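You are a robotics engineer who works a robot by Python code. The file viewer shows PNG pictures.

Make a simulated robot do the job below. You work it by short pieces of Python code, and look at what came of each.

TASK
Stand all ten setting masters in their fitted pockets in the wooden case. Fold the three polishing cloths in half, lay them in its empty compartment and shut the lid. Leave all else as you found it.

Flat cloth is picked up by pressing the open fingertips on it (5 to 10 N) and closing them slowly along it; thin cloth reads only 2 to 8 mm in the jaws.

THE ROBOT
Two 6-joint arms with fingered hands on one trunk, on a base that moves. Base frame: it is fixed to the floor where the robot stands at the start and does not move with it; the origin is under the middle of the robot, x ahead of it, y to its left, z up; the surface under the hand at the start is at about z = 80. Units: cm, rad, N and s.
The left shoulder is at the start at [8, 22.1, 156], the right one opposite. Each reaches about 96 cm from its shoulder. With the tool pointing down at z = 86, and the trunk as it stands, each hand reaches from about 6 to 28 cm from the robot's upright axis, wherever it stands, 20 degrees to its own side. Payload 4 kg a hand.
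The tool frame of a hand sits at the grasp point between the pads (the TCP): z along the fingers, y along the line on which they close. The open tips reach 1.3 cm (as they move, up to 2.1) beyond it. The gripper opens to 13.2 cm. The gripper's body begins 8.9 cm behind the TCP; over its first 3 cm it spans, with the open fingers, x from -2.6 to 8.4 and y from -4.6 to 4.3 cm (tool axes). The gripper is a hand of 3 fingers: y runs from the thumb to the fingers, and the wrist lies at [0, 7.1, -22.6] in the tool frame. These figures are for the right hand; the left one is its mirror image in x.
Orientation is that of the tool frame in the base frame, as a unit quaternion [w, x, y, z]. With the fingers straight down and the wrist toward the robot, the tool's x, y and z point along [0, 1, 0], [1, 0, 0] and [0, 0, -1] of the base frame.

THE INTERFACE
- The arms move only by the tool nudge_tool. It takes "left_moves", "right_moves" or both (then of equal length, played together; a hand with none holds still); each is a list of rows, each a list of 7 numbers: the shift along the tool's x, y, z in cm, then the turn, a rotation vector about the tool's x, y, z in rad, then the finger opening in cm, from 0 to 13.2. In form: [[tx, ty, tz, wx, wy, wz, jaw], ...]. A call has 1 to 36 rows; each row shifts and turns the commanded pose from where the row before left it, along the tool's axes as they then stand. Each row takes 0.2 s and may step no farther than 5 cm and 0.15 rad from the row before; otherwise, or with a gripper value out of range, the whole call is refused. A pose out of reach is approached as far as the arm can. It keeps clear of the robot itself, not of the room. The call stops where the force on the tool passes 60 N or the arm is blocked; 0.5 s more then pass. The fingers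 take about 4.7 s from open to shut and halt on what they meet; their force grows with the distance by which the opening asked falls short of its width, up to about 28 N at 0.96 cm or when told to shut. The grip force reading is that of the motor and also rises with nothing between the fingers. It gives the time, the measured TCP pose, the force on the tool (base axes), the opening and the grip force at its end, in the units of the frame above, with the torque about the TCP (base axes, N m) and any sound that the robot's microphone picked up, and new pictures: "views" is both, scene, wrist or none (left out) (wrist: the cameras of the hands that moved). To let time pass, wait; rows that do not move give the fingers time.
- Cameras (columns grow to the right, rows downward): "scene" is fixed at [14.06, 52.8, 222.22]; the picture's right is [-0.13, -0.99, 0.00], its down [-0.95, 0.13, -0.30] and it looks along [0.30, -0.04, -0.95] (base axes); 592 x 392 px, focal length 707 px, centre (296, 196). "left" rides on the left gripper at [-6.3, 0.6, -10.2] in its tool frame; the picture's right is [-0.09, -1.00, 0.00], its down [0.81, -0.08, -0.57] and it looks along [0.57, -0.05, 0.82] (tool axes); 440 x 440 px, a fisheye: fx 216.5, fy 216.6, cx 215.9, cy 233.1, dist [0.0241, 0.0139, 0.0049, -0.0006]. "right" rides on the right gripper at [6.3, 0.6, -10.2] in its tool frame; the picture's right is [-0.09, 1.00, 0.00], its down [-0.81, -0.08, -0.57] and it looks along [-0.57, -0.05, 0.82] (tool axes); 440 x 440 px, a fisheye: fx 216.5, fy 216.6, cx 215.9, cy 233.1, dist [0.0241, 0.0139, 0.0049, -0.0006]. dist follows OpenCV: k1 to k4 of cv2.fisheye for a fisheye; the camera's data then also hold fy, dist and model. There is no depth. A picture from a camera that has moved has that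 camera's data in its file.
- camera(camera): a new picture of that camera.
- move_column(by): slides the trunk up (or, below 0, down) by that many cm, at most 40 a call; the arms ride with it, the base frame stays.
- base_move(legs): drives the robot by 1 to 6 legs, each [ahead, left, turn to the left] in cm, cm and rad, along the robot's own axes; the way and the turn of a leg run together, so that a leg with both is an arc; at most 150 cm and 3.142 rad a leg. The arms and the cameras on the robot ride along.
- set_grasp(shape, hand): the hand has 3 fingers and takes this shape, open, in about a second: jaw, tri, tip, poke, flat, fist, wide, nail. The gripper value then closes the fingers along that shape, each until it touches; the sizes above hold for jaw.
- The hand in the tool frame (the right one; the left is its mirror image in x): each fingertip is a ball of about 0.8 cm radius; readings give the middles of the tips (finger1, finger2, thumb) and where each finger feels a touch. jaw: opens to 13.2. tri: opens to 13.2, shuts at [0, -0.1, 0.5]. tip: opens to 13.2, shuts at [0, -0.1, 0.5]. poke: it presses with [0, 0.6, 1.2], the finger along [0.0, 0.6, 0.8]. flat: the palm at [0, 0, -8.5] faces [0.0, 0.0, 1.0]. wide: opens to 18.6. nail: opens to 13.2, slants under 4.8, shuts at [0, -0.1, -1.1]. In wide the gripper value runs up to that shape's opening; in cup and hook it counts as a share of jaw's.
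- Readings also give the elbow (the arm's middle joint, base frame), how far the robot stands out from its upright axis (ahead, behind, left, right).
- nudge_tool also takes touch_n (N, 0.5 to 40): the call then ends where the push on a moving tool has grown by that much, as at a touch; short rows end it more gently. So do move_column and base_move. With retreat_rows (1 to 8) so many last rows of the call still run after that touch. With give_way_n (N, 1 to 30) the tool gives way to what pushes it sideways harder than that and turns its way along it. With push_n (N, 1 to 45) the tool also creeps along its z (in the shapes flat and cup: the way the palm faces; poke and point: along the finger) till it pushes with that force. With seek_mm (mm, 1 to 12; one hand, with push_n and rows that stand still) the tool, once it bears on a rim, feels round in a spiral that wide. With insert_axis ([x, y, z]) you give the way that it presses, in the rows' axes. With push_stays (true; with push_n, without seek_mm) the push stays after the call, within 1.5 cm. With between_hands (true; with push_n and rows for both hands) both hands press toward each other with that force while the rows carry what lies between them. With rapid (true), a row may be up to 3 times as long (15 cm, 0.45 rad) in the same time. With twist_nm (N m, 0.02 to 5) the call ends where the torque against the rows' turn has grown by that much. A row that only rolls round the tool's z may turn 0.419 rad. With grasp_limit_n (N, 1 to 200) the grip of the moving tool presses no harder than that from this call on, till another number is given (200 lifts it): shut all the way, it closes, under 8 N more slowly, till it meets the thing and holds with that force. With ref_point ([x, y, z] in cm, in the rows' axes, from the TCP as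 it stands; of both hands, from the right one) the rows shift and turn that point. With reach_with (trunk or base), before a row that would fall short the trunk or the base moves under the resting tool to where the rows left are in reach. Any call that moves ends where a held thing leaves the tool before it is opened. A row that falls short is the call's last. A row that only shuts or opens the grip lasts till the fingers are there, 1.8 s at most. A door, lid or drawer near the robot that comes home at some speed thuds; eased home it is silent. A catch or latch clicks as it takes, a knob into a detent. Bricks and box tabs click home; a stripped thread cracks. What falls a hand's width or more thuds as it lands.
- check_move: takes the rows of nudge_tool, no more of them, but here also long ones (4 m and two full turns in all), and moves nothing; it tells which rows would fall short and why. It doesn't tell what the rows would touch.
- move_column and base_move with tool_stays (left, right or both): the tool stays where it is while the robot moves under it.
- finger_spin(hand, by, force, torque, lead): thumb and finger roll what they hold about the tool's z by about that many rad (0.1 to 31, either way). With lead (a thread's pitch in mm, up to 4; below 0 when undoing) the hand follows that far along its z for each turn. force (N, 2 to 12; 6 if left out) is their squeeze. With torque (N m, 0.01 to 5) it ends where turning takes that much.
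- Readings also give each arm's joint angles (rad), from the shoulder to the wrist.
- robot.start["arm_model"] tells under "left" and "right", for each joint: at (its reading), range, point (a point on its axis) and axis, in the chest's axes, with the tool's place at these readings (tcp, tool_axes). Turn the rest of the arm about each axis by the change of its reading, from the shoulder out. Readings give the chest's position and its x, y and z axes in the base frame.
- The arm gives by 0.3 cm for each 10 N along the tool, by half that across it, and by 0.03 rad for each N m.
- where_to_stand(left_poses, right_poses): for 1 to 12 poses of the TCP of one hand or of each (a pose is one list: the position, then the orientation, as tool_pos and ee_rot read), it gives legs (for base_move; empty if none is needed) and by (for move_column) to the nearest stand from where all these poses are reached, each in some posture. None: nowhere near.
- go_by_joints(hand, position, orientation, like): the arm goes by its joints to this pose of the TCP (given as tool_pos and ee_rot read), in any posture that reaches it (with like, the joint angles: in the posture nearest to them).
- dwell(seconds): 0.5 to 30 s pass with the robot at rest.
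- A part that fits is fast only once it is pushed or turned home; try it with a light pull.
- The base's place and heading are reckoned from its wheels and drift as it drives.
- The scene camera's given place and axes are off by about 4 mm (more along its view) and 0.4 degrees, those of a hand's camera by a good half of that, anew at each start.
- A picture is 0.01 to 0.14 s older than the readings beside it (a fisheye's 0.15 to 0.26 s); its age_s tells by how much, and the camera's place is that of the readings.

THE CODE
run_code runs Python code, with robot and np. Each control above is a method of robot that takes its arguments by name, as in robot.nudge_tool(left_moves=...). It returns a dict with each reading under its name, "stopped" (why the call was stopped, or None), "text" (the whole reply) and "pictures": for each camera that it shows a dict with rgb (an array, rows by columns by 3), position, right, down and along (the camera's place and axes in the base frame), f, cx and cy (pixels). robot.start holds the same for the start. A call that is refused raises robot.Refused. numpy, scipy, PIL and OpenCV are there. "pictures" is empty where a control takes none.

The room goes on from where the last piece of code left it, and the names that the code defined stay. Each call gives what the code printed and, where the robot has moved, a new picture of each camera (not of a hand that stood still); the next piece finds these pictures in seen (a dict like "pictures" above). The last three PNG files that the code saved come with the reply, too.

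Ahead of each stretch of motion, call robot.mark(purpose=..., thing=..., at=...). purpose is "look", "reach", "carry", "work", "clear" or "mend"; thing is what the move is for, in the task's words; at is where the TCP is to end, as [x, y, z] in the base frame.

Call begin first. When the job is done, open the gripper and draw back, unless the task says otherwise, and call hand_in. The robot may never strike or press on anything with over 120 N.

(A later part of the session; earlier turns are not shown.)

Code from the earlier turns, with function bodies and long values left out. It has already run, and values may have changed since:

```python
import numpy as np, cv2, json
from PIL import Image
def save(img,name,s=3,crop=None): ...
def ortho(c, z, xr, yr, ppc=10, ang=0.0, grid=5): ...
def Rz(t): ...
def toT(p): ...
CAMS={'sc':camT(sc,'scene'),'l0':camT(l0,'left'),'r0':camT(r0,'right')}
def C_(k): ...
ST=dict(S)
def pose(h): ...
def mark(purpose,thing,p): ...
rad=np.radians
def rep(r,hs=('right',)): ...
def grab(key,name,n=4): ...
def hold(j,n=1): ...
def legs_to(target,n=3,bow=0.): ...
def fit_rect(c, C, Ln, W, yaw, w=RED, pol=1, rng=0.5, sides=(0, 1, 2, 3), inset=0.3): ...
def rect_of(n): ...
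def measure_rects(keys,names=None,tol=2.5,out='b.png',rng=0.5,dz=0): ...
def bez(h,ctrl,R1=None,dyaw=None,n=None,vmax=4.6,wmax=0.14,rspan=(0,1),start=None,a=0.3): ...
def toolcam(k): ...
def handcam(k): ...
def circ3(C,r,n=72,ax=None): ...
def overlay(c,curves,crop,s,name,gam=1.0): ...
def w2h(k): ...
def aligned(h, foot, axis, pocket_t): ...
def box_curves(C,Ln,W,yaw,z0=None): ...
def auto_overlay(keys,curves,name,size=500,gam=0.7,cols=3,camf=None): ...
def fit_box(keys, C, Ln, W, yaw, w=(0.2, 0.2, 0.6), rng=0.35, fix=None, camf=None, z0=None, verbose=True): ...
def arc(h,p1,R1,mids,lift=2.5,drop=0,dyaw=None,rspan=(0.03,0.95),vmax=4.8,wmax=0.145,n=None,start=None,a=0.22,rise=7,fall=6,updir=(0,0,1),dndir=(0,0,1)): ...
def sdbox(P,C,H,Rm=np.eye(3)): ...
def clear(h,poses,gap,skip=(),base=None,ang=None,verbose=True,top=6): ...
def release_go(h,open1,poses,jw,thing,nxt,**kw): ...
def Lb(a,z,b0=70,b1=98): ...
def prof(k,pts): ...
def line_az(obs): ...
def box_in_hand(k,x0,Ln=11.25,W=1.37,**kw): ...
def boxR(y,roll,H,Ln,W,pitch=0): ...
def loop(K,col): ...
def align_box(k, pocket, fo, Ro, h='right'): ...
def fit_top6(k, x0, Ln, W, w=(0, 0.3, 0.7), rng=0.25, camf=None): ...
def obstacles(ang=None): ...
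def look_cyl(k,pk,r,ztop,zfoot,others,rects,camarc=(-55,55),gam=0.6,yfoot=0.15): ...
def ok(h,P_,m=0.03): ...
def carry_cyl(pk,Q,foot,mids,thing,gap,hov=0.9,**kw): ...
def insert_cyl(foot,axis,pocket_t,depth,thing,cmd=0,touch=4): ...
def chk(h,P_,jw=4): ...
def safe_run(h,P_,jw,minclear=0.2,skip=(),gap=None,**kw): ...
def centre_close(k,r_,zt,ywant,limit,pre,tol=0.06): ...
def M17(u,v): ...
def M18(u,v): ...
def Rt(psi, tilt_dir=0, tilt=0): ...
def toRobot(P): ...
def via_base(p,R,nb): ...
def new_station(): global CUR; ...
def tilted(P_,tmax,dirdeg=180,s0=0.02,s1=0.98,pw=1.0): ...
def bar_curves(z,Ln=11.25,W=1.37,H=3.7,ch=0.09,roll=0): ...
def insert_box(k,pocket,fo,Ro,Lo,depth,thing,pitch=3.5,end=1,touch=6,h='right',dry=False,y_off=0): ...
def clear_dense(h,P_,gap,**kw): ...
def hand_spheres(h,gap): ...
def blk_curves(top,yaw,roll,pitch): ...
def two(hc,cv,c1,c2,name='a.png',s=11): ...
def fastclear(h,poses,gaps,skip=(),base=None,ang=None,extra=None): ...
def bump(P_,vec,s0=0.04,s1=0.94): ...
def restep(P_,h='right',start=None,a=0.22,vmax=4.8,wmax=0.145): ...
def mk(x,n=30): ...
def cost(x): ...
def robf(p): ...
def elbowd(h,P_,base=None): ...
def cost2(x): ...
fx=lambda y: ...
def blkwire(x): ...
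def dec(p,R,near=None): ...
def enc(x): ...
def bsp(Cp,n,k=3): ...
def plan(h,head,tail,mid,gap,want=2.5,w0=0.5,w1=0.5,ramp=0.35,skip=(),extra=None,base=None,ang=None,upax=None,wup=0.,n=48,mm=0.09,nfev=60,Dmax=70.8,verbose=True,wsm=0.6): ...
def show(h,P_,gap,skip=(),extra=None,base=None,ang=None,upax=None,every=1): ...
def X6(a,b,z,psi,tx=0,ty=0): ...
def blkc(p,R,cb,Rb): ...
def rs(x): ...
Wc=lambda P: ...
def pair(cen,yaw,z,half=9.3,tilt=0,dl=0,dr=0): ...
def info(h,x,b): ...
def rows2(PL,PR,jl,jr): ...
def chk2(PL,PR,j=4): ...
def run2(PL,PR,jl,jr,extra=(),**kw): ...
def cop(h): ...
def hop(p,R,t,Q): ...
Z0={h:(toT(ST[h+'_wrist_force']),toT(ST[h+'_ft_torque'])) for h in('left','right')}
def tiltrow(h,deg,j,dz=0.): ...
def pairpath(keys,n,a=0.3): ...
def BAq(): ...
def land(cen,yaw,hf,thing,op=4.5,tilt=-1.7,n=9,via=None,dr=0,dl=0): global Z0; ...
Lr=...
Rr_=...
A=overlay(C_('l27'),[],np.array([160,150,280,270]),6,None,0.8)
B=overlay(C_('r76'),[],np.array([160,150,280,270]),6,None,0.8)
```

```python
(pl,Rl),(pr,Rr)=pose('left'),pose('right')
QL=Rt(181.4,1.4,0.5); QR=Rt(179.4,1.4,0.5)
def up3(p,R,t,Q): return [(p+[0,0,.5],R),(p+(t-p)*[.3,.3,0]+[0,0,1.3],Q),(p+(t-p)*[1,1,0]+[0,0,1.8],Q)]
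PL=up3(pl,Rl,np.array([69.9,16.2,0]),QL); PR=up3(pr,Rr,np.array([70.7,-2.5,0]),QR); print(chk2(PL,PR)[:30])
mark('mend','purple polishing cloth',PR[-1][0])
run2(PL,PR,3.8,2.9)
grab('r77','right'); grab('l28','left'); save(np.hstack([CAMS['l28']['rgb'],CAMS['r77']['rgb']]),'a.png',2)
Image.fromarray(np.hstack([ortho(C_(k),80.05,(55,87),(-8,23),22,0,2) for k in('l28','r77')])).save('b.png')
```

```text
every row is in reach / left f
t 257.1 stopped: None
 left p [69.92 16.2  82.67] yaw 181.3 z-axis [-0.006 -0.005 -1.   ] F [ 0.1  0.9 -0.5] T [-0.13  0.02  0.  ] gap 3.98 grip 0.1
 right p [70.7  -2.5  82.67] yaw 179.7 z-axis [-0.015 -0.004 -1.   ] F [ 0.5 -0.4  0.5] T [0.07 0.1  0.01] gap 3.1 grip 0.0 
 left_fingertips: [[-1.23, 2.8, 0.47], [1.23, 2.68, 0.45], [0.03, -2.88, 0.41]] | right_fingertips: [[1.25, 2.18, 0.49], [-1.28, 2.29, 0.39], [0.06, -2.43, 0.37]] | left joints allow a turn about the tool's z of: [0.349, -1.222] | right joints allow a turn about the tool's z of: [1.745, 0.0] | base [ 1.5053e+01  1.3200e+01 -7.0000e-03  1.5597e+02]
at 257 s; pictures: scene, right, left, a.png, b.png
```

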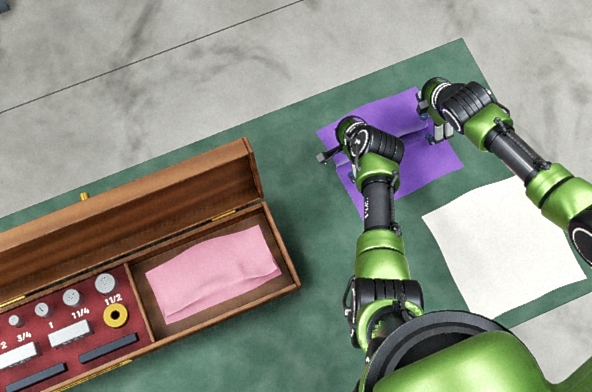

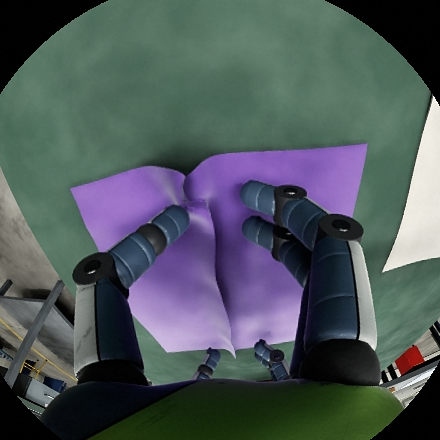

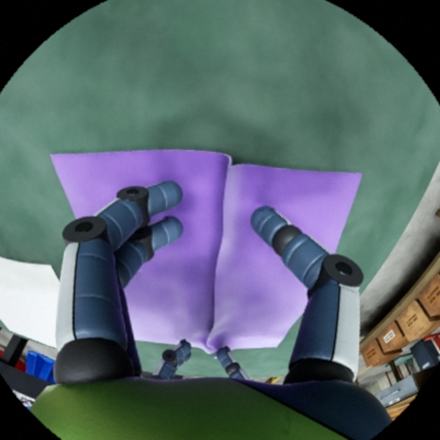

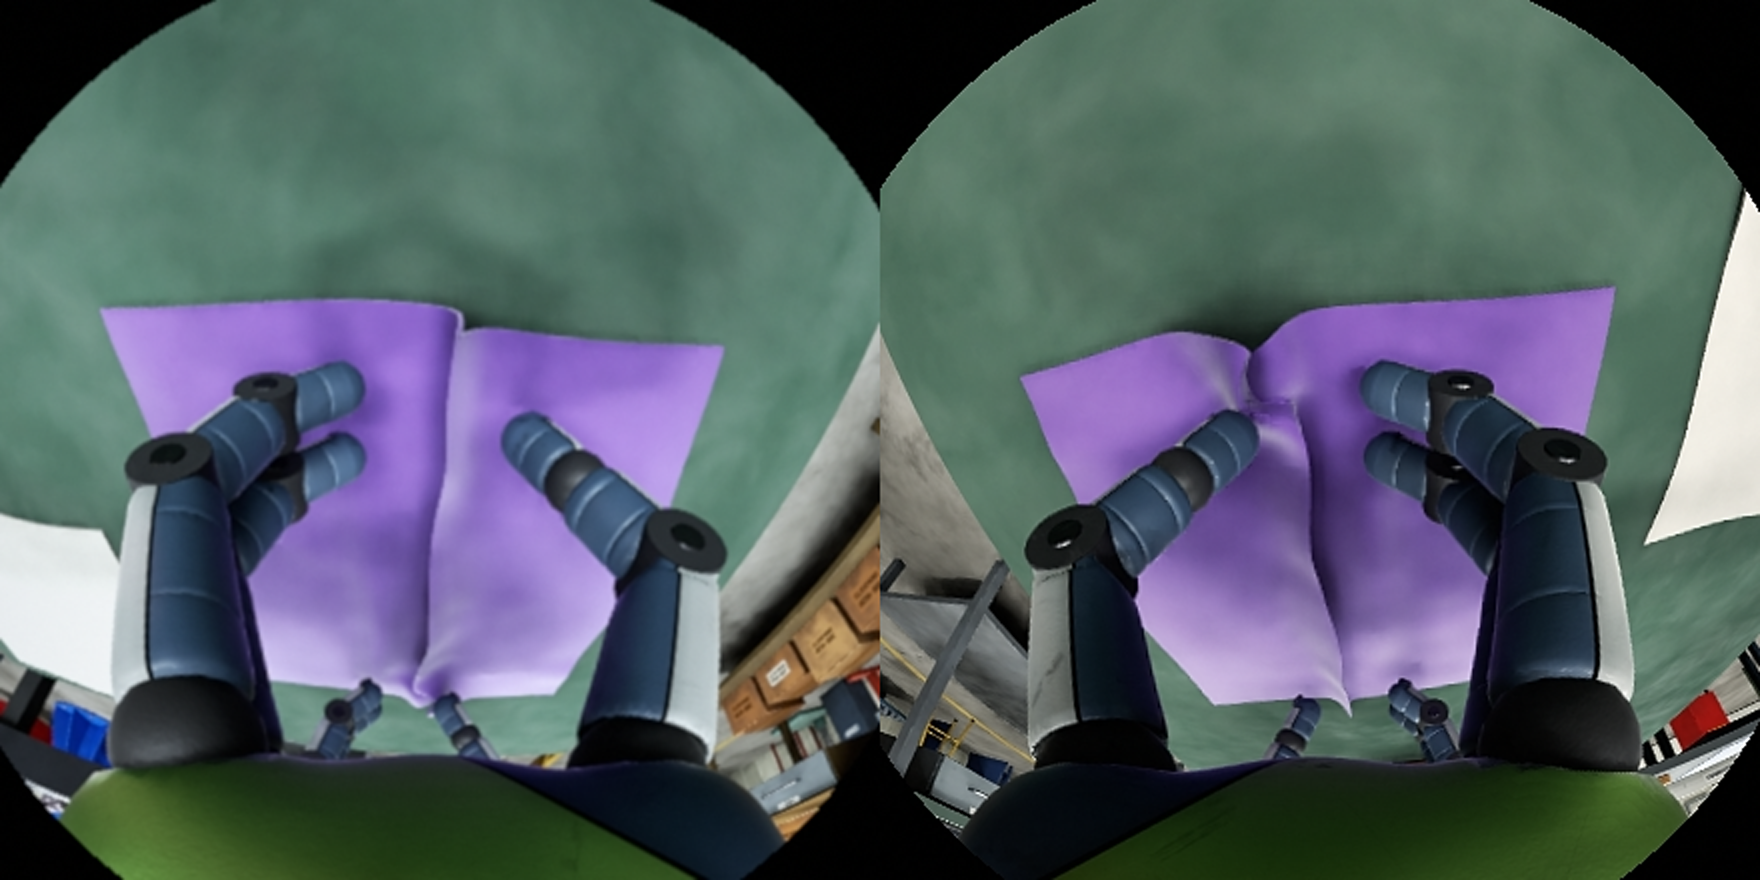

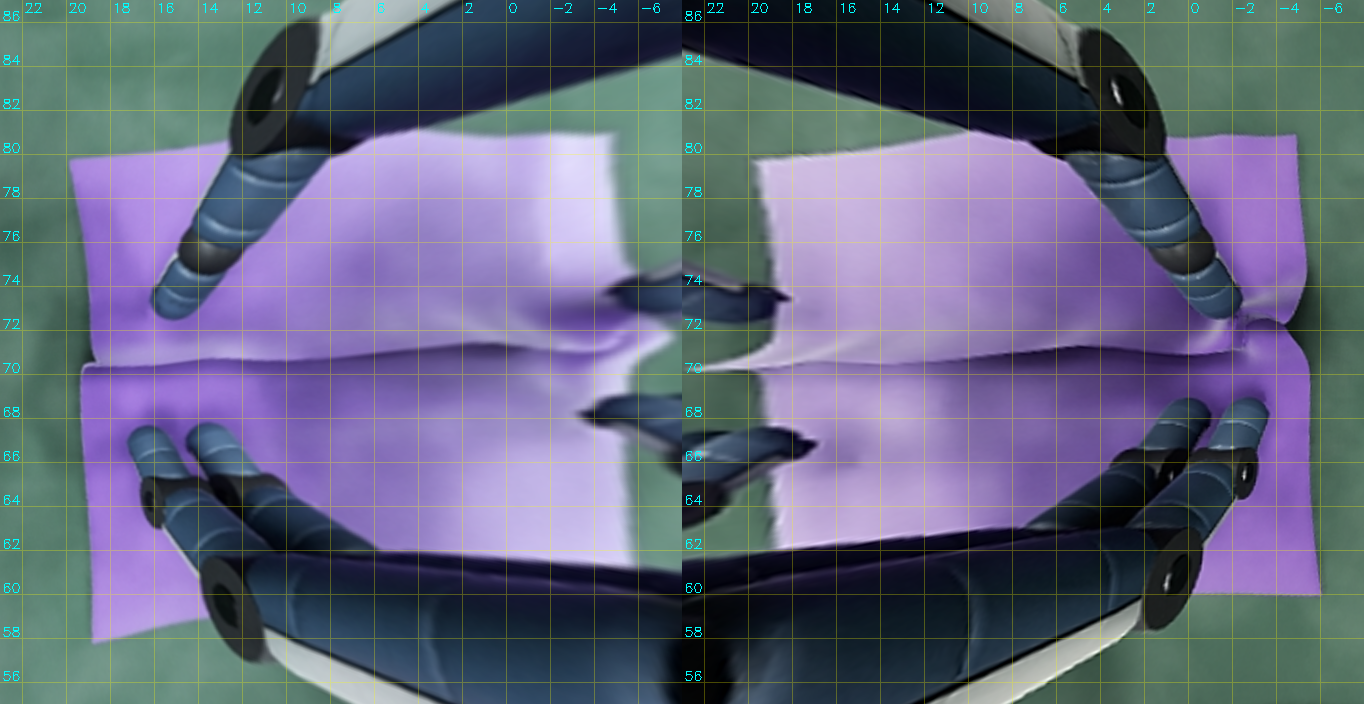

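```python
(pl,Rl),(pr,Rr)=pose('left'),pose('right')
QL=Rt(181.4,1.4,0.6); QR=Rt(179.4,1.4,0.6)
PL=[(np.array([69.85,16.2,82.5]),QL),(np.array([69.85,16.2,81.8]),QL)]; PR=[(np.array([70.95,-2.5,82.5]),QR),(np.array([70.95,-2.5,81.8]),QR)]
run2(PL,PR,4.3,3.7)
Z0={h:(toT(ST[h+'_wrist_force']),toT(ST[h+'_ft_torque'])) for h in('left','right')}
mark('work','purple polishing cloth',PR[-1][0]-[0,0,.5])
rep(robot.nudge_tool(left_moves=hold(4.3,3),right_moves=hold(3.7,3),push_n=7,views='none'),('left','right')); print(cop('left'),cop('right'))
def srow(h,deg,j,da=0.):
    p,R=pose(h); w=R.T@(np.array([0,1,0.])*rad(deg)); d=R.T@[da,0,0]; return [float(d[0]),float(d[1]),0,*map(float,w),float(j)]
Lr=[srow('left',0,3.8,.15),srow('left',0.1,3.3,.15),srow('left',0.1,2.8,.15),srow('left',0.1,2.4,.15)]
Rr_=[srow('right',0,3.35,.1),srow('right',0.1,3.0,.1),srow('right',0.1,2.65,.1),srow('right',0.1,2.3,.1)]
r=rep(robot.nudge_tool(left_moves=Lr,right_moves=Rr_,push_n=7,views='none'),('left','right')); print(cop('left'),cop('right'))
grab('r78','right'); grab('l29','left'); save(np.hstack([CAMS['l29']['rgb'],CAMS['r78']['rgb']]),'a.png',2)
Image.fromarray(np.hstack([ortho(C_(k),80.05,(55,87),(-8,23),22,0,2) for k in('l29','r78')])).save('b.png')
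```

```text
t 257.9 stopped: None
 left p [69.79 16.17 81.72] yaw 181.5 z-axis [-0.017 -0.001 -1.   ] F [ 0.4  0.4 -0.3] T [-0.05  0.08  0.03] gap 4.33 grip 0.1
 right p [70.97 -2.44 81.81] yaw 179.2 z-axis [-0.012  0.003 -1.   ] F [ 0.2 -0.1  0.3] T [0.01 0.04 0.01] gap 3.83 grip 0.0 
 left_fingertips: [[-1.22, 2.88, 0.54], [1.19, 2.88, 0.49], [0.06, -2.99, 0.39]] | right_fingertips: [[1.2, 2.67, 0.51], [-1.2, 2.57, 0.44], [0.03, -2.82, 0.4]] | left joints allow a turn about the tool's z of: [0.349, -1.047] | right joints allow a turn about the tool's z of: [1.571, 0.0] | base [ 1.5053e+01  1.3200e+01 -7.0000e-03  1.5597e+02]
t 259.1 stopped: None
 left p [69.87 16.15 81.42] yaw 181.3 z-axis [-0.011  0.001 -1.   ] F [-1.8  2.5 12.8] T [-0.02 -0.    0.05] gap 4.42 grip 0.0
 right p [71.   -2.49 81.49] yaw 179.2 z-axis [-0.005  0.004 -1.   ] F [-1.2 -2.   9. ] T [-0.03 -0.1  -0.02] gap 3.7 grip 0.1 
 left_mean force: [-0.86, 1.2, 5.56] | left_fingertips: [[-1.28, 2.98, 0.49], [1.19, 3.03, 0.44], [0.06, -2.99, 0.39]] | left_touch: [-, -, [0.0, -3.12, 1.32]] | right_mean force: [0.04, -1.19, 4.53] | right_fingertips: [[1.19, 2.72, 0.47], [-1.2, 2.57, 0.44], [0.02, -2.67, 0.42]] | left joints allow a turn about the tool's z of: [0.349, -0.873] | right joints allow a turn about the tool's z of: [1.396, 0.0] | base [ 1.5053e+01  1.3200e+01 -7.0000e-03  1.5600e+02]
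(np.float64(13.1), np.float64(-2.2), np.float64(0.83)) (np.float64(8.7), np.float64(-1.3), np.float64(1.74))
t 260.5 stopped: None
 left p [70.42 16.17 81.24] yaw 181.4 z-axis [-0.017  0.002 -1.   ] F [-2.5  0.5  7. ] T [-0.03 -0.    0.05] gap 1.6 grip 2.4
 right p [71.35 -2.46 81.25] yaw 179.2 z-axis [-0.011  0.004 -1.   ] F [-1.3  0.3  8.4] T [-0.02  0.17  0.  ] gap 1.52 grip 2.4 
 left_fingertips: [[-1.26, 1.28, 0.32], [1.2, 1.15, 0.36], [0.07, -1.0, 0.12]] | right_fingertips: [[1.2, 1.21, 0.31], [-1.13, 1.12, 0.36], [-0.02, -0.92, 0.15]] | left joints allow a turn about the tool's z of: [0.349, -0.873] | right joints allow a turn about the tool's z of: [1.396, 0.0] | base [ 1.5053e+01  1.3200e+01 -7.0000e-03  1.5600e+02]
(np.float64(7.3), np.float64(-2.9), np.float64(1.56)) (np.float64(8.1), np.float64(-1.4), np.float64(-1.44))
at 261 s; pictures: scene, right, left, a.png, b.png
```

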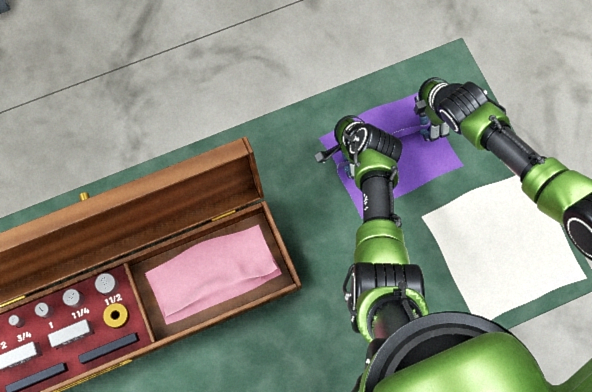

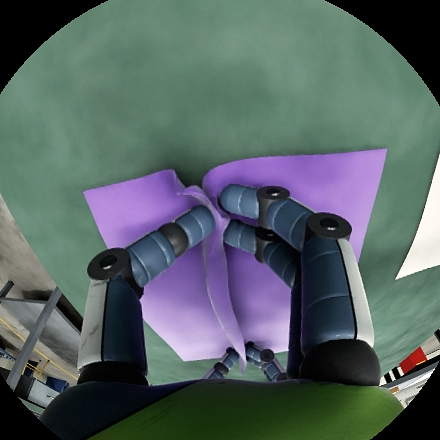

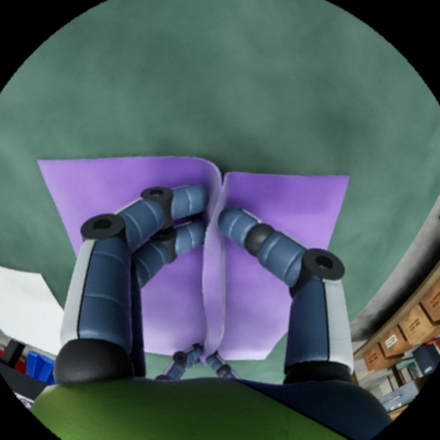

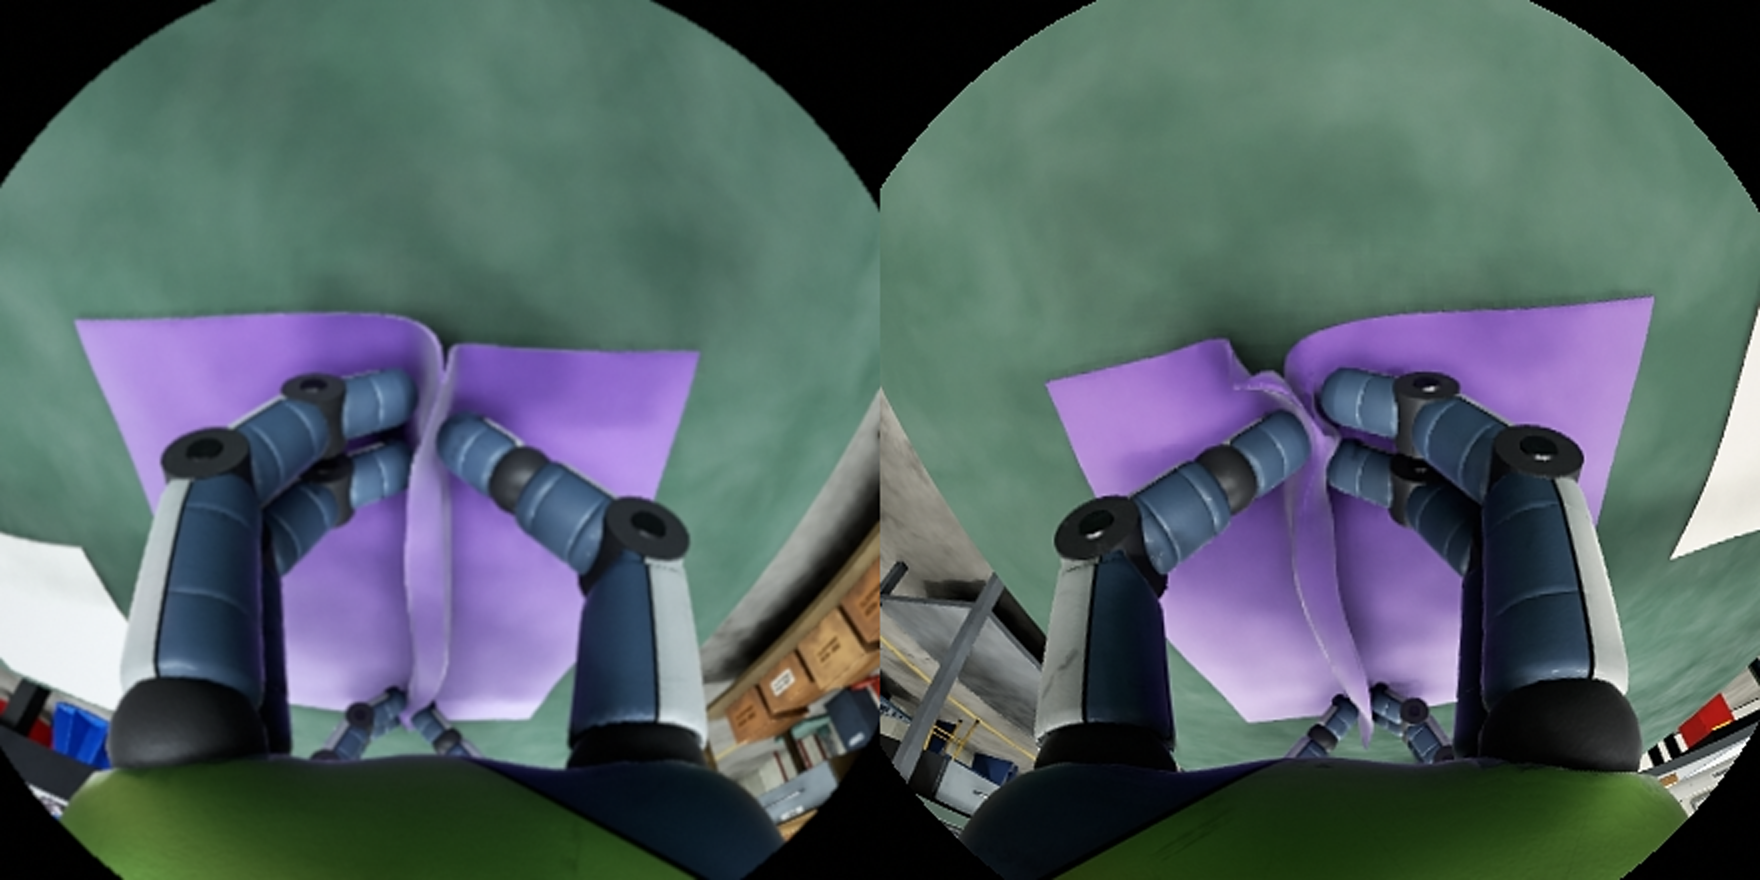

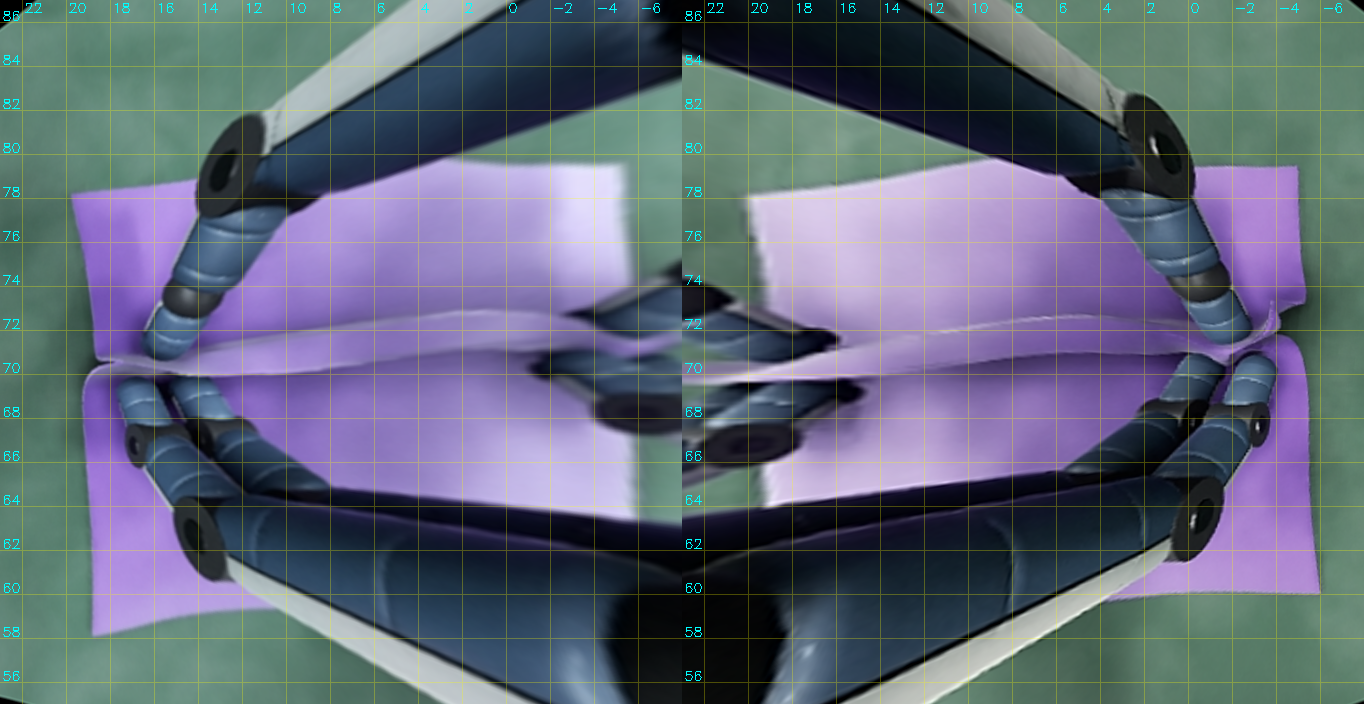

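```python
mark('mend','purple polishing cloth',pose('right')[0]-[0.5,0,0])
js=(2.3,2.9,3.5,4.1,4.6,5.0)
Lr=[srow('left',0,j,-.08) for j in js]; Rr_=[srow('right',0,j,-.08) for j in js]
r=rep(robot.nudge_tool(left_moves=Lr,right_moves=Rr_,push_n=6,views='none'),('left','right')); print(cop('left'),cop('right'))
def look2(kl,kr,ar,br,ppc=22):
    grab(kr,'right'); grab(kl,'left'); save(np.hstack([CAMS[kl]['rgb'],CAMS[kr]['rgb']]),'a.png',2)
    Image.fromarray(np.hstack([ortho(C_(k),80.05,ar,br,ppc,0,2) for k in(kl,kr)])).save('b.png')
look2('l30','r79',(55,87),(-8,23))
```

```text
t 269.4 stopped: None
 left p [70.03 16.11 81.47] yaw 181.4 z-axis [-0.016  0.    -1.   ] F [0.  0.9 4.6] T [-0.07  0.06  0.02] gap 4.97 grip 0.1
 right p [70.77 -2.5  81.44] yaw 179.2 z-axis [-0.017  0.002 -1.   ] F [-1.9 -0.8  5. ] T [-0.    0.09 -0.03] gap 2.77 grip 0.3 
 left_fingertips: [[-1.17, 3.17, 0.55], [1.17, 3.32, 0.53], [-0.04, -3.39, 0.34]] | left_touch: [-, -, [0.16, -3.79, 1.39]] | right_fingertips: [[1.14, 2.18, 0.54], [-1.25, 2.11, 0.53], [0.03, -1.95, 0.36]] | left joints allow a turn about the tool's z of: [0.349, -0.873] | right joints allow a turn about the tool's z of: [1.396, 0.0] | base [ 1.5053e+01  1.3200e+01 -7.0000e-03  1.5597e+02]
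(np.float64(4.9), np.float64(-0.4), np.float64(0.43)) (np.float64(4.7), np.float64(-2.1), np.float64(-0.65))
at 269 s; pictures: scene, right, left, a.png, b.png
```

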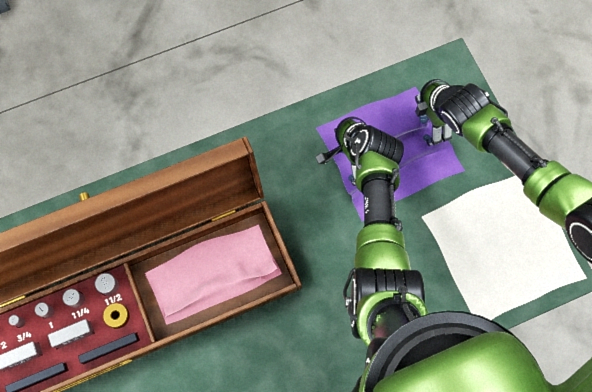

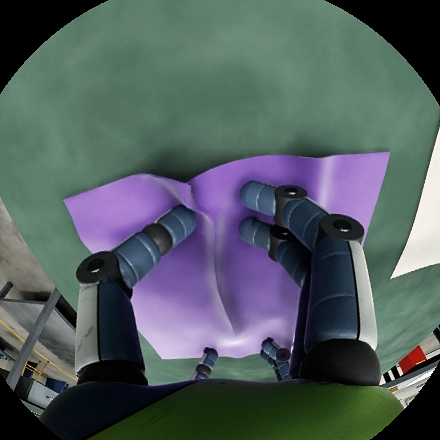

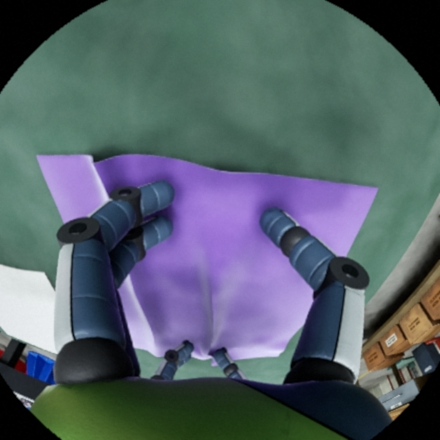

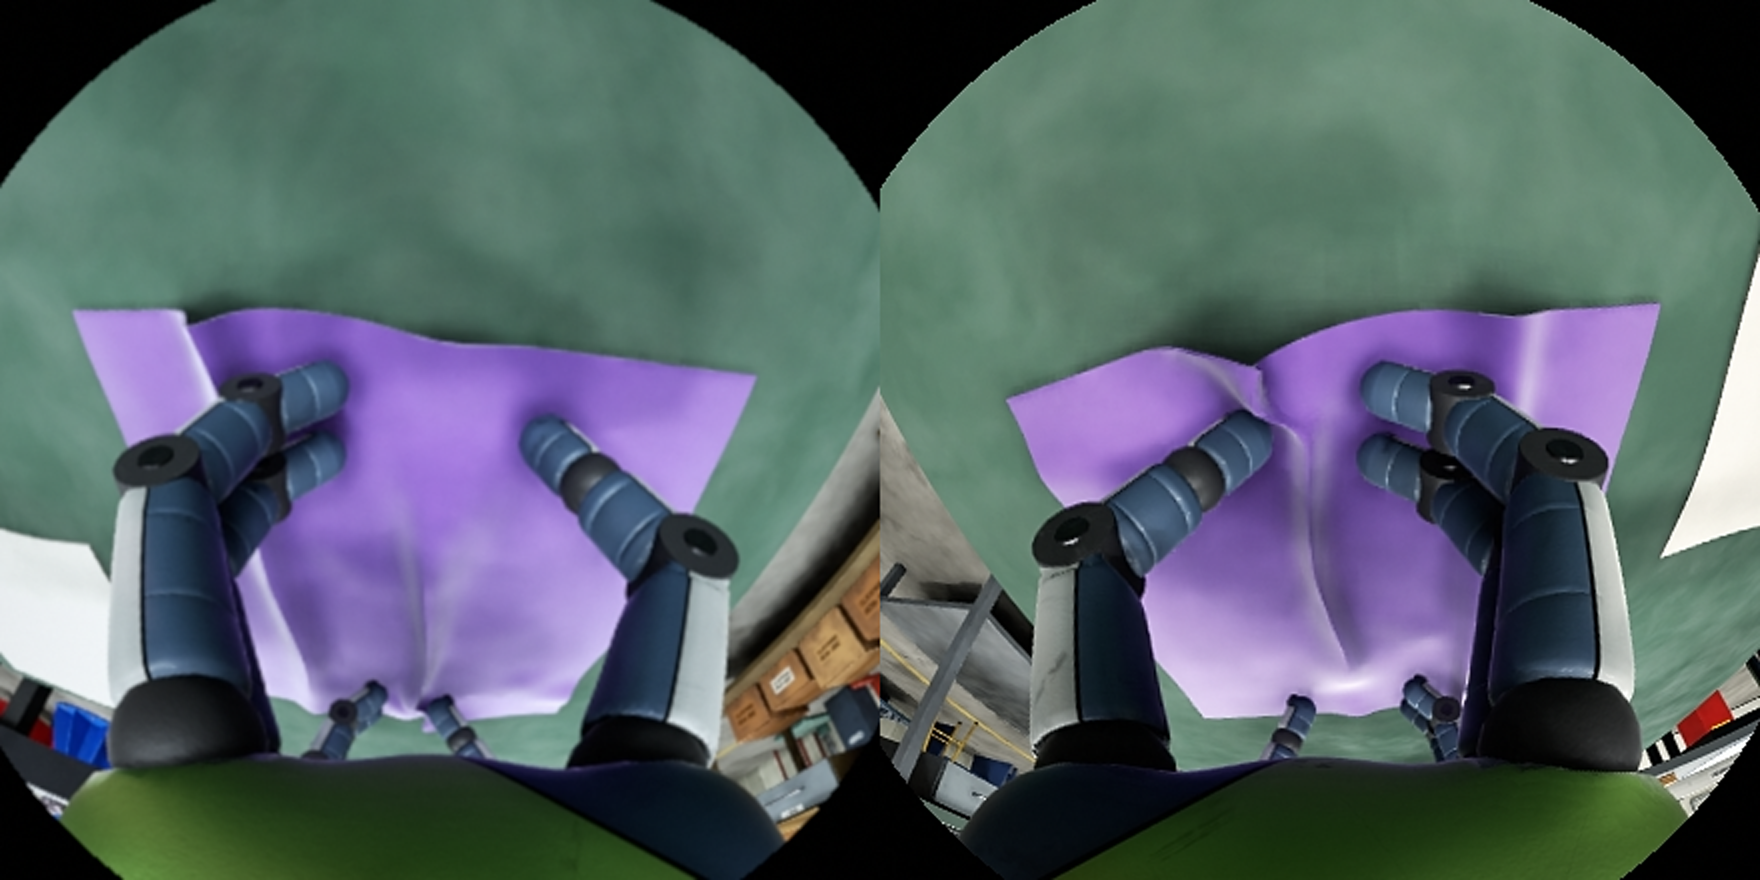

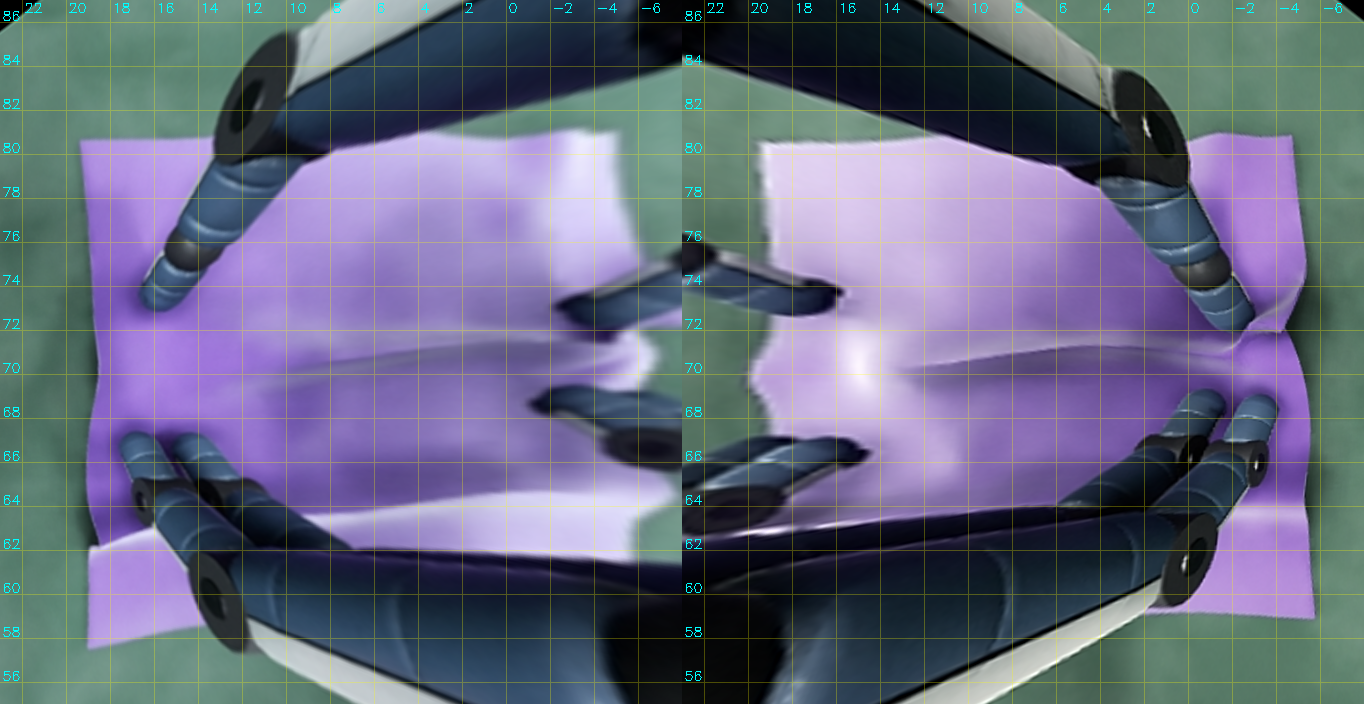

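```python
(pl,Rl),(pr,Rr)=pose('left'),pose('right')
QL=Rt(183,3,1.0); QR=Rt(180.5,0.5,1.0)
def hop5(p,R,t,Q): return [(p+[0,0,.7],R),(p+(t-p)*[.3,.3,0]+[0,0,1.6],Q),(p+(t-p)*[.85,.85,0]+[0,0,1.8],Q),(t+[0,0,.9],Q),(t+[0,0,.25],Q),(t,Q)]
PL=hop5(pl,Rl,np.array([68.55,16.1,81.85]),QL); PR=hop5(pr,Rr,np.array([69.95,-2.4,81.85]),QR); t=chk2(PL,PR); print(t[:30])
if t.startswith('every'):
    mark('mend','purple polishing cloth',PR[-1][0]); run2(PL,PR,5.2,3.8)
    Z0={h:(toT(ST[h+'_wrist_force']),toT(ST[h+'_ft_torque'])) for h in('left','right')}
    mark('work','purple polishing cloth',PR[-1][0]-[2,0,.5])
    rep(robot.nudge_tool(left_moves=hold(5.2,3),right_moves=hold(3.8,3),push_n=7,views='none'),('left','right')); print(cop('left'),cop('right'))
    look2('l31','r80',(55,87),(-8,23))
```

```text
every row is in reach / left f
t 271.1 stopped: None
 left p [68.4  16.2  81.67] yaw 182.9 z-axis [-0.021  0.001 -1.   ] F [ 0.6  0.7 -0.7] T [-0.11  0.09  0.03] gap 5.2 grip 0.0
 right p [69.99 -2.37 81.7 ] yaw 180.2 z-axis [-0.016  0.001 -1.   ] F [0.1 0.1 0.6] T [-0.02  0.04  0.01] gap 3.95 grip 0.0 
 left_fingertips: [[-1.2, 3.33, 0.59], [1.21, 3.45, 0.47], [0.02, -3.56, 0.45]] | right_fingertips: [[1.21, 2.76, 0.46], [-1.18, 2.69, 0.51], [-0.01, -2.82, 0.38]] | left joints allow a turn about the tool's z of: [0.349, -1.047] | right joints allow a turn about the tool's z of: [1.745, 0.0] | base [ 1.5053e+01  1.3200e+01 -7.0000e-03  1.5597e+02]
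t 272.3 stopped: None
 left p [68.51 16.21 81.46] yaw 182.8 z-axis [-0.015  0.003 -1.   ] F [-1.7  1.9  8.5] T [-0.01 -0.17  0.04] gap 5.17 grip 0.0
 right p [70.1  -2.35 81.52] yaw 180.2 z-axis [-0.008  0.001 -1.   ] F [-0.2  0.7  9.6] T [-0.08 -0.03  0.02] gap 3.75 grip 0.0 
 left_mean force: [-1.39, 1.49, 5.49] | left_fingertips: [[-1.16, 3.39, 0.5], [1.2, 3.49, 0.59], [0.05, -3.43, 0.42]] | right_mean force: [0.34, -0.11, 5.42] | right_fingertips: [[1.19, 2.82, 0.47], [-1.18, 2.69, 0.51], [-0.02, -2.65, 0.36]] | left joints allow a turn about the tool's z of: [0.349, -1.047] | right joints allow a turn about the tool's z of: [1.571, 0.0] | base [ 1.5053e+01  1.3200e+01 -7.0000e-03  1.5599e+02]
(np.float64(9.2), np.float64(-2.3), np.float64(3.22)) (np.float64(9.0), np.float64(-0.3), np.float64(0.79))
at 272 s; pictures: scene, right, left, a.png, b.png
```

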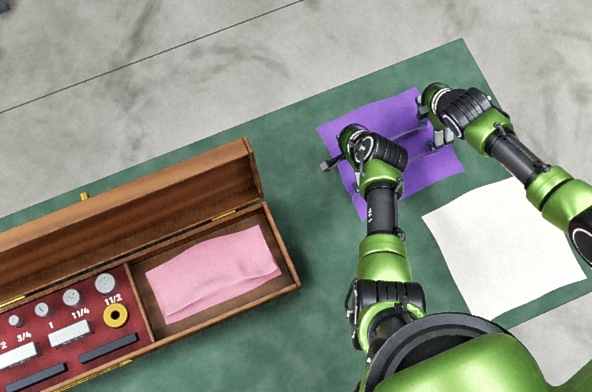

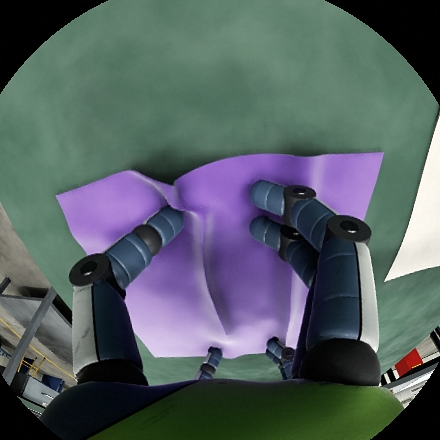

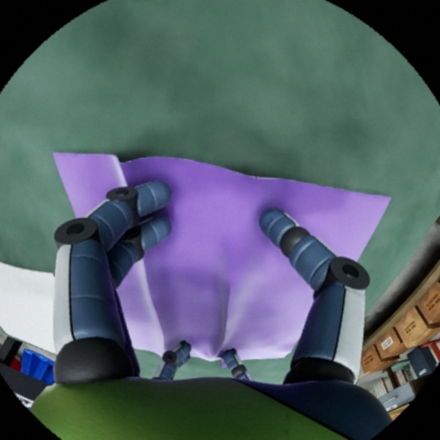

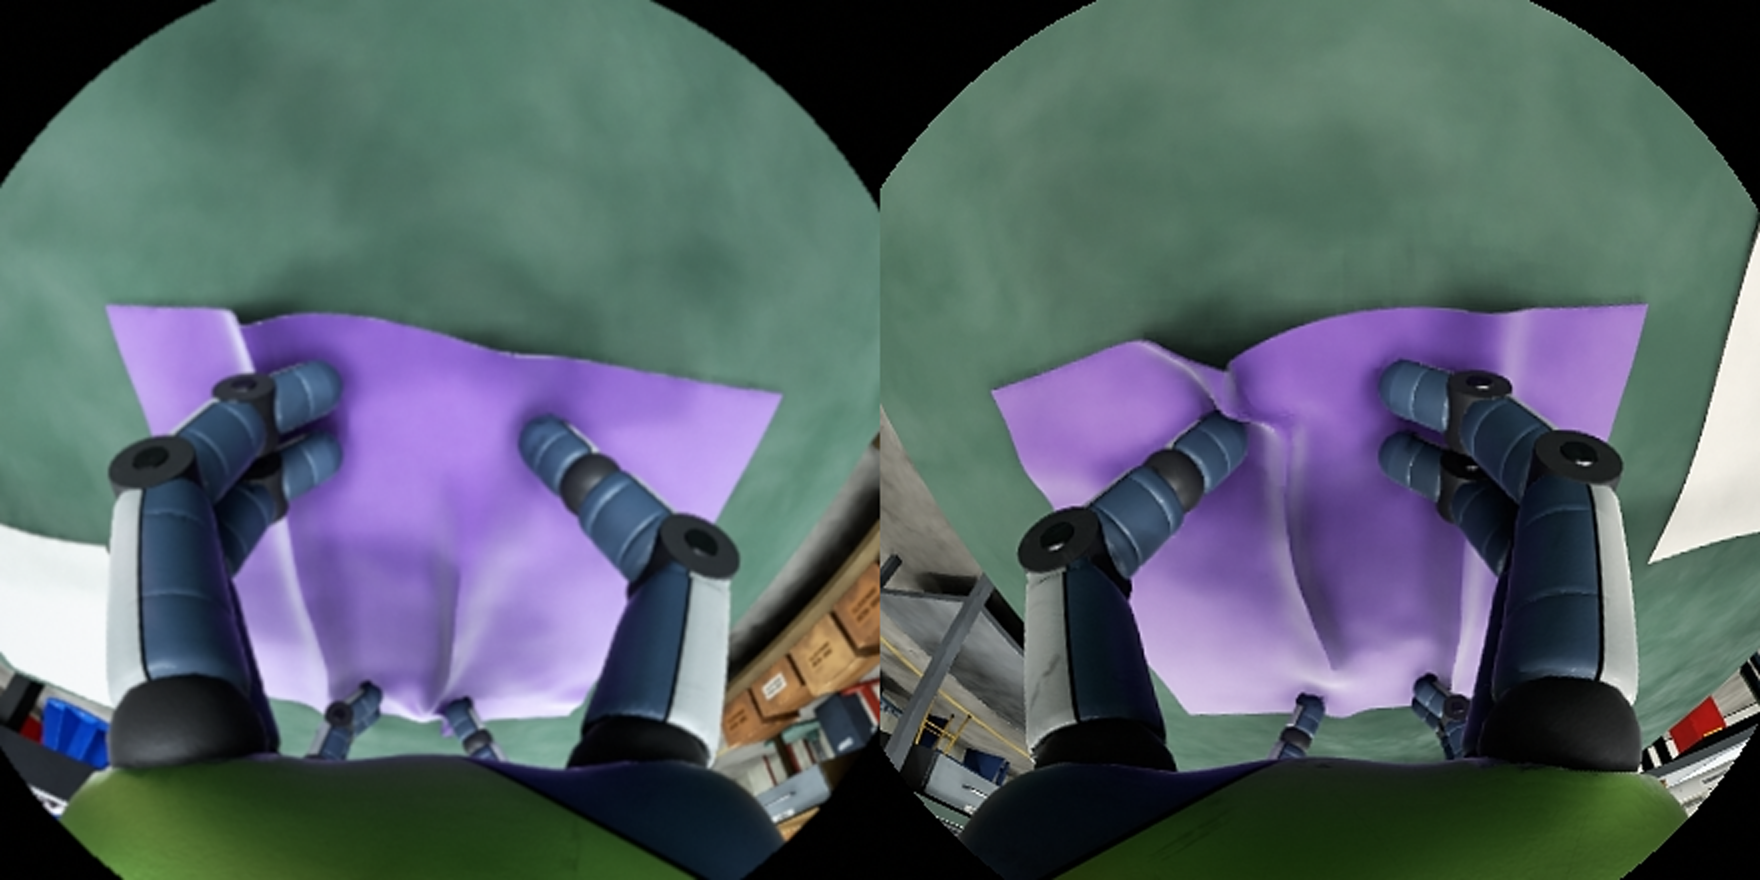

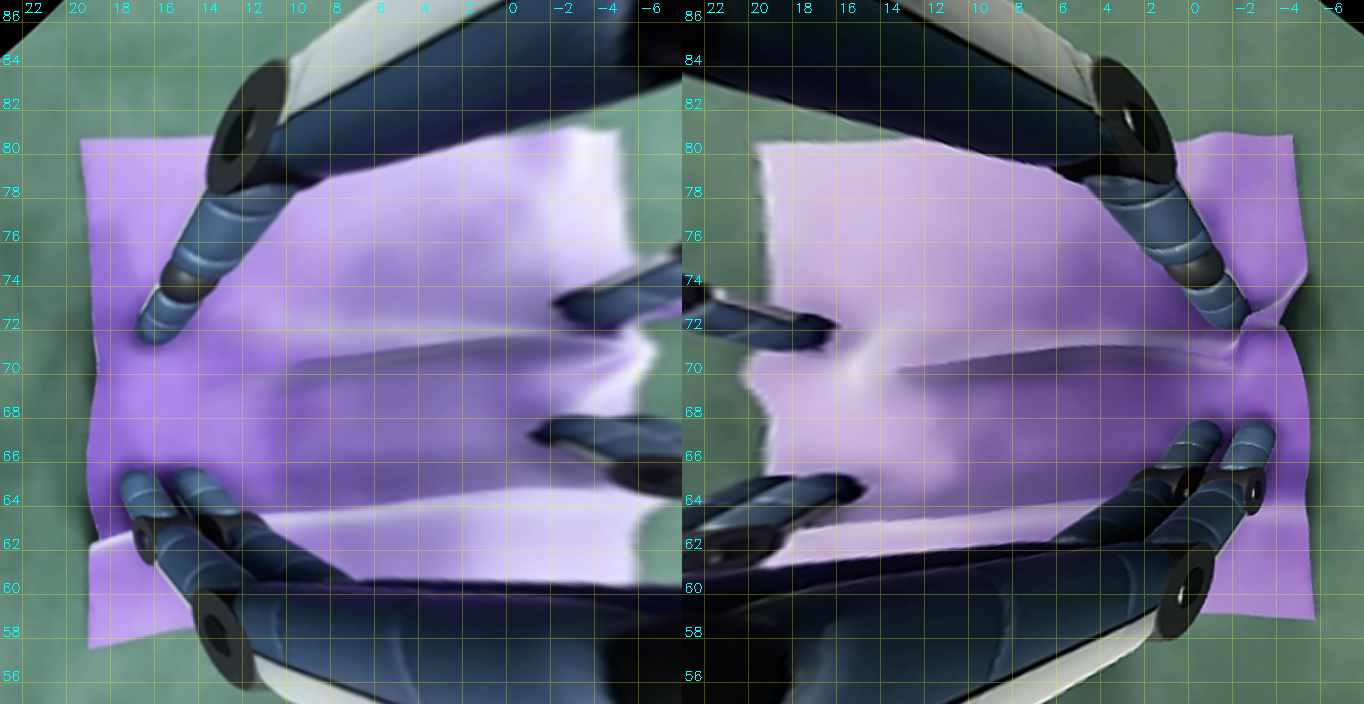

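```python
Lr=[srow('left',-0.5,4.75,-.27),srow('left',0,4.3,-.27),srow('left',0,3.85,-.27),srow('left',0.1,3.4,-.27),srow('left',0.1,3.0,-.27)]
Rr_=[srow('right',0.1,3.8,0),srow('right',0,3.8,-.05),srow('right',0,3.45,-.22),srow('right',0.1,3.1,-.22),srow('right',0.1,2.75,-.22)]
r=rep(robot.nudge_tool(left_moves=Lr,right_moves=Rr_,push_n=7,views='none'),('left','right')); print(cop('left'),cop('right'))
look2('l32','r81',(55,87),(-8,23))
```

```text
t 273.9 stopped: None
 left p [67.22 16.07 81.26] yaw 182.7 z-axis [-0.007  0.002 -1.   ] F [ 1.4  1.1 12.7] T [-0.07  0.1  -0.01] gap 2.77 grip 0.0
 right p [69.3  -2.36 81.27] yaw 180.8 z-axis [-0.018 -0.006 -1.   ] F [0.7 0.2 2.7] T [0.   0.08 0.01] gap 1.62 grip 2.9 
 left_fingertips: [[-1.18, 1.79, 0.29], [1.23, 1.63, 0.29], [-0.01, -1.78, 0.19]] | left_touch: [-, -, [0.09, -1.84, 1.25]] | right_fingertips: [[1.19, 1.17, 0.38], [-1.19, 1.19, 0.28], [-0.07, -1.05, 0.08]] | left joints allow a turn about the tool's z of: [0.349, -1.222] | right joints allow a turn about the tool's z of: [1.745, 0.0] | base [ 1.5063e+01  1.3197e+01 -7.0000e-03  1.5599e+02]
(np.float64(13.4), np.float64(0.8), np.float64(-0.14)) (np.float64(2.1), np.float64(0.6), np.float64(-2.5))
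at 275 s; pictures: scene, right, left, a.png, b.png
```

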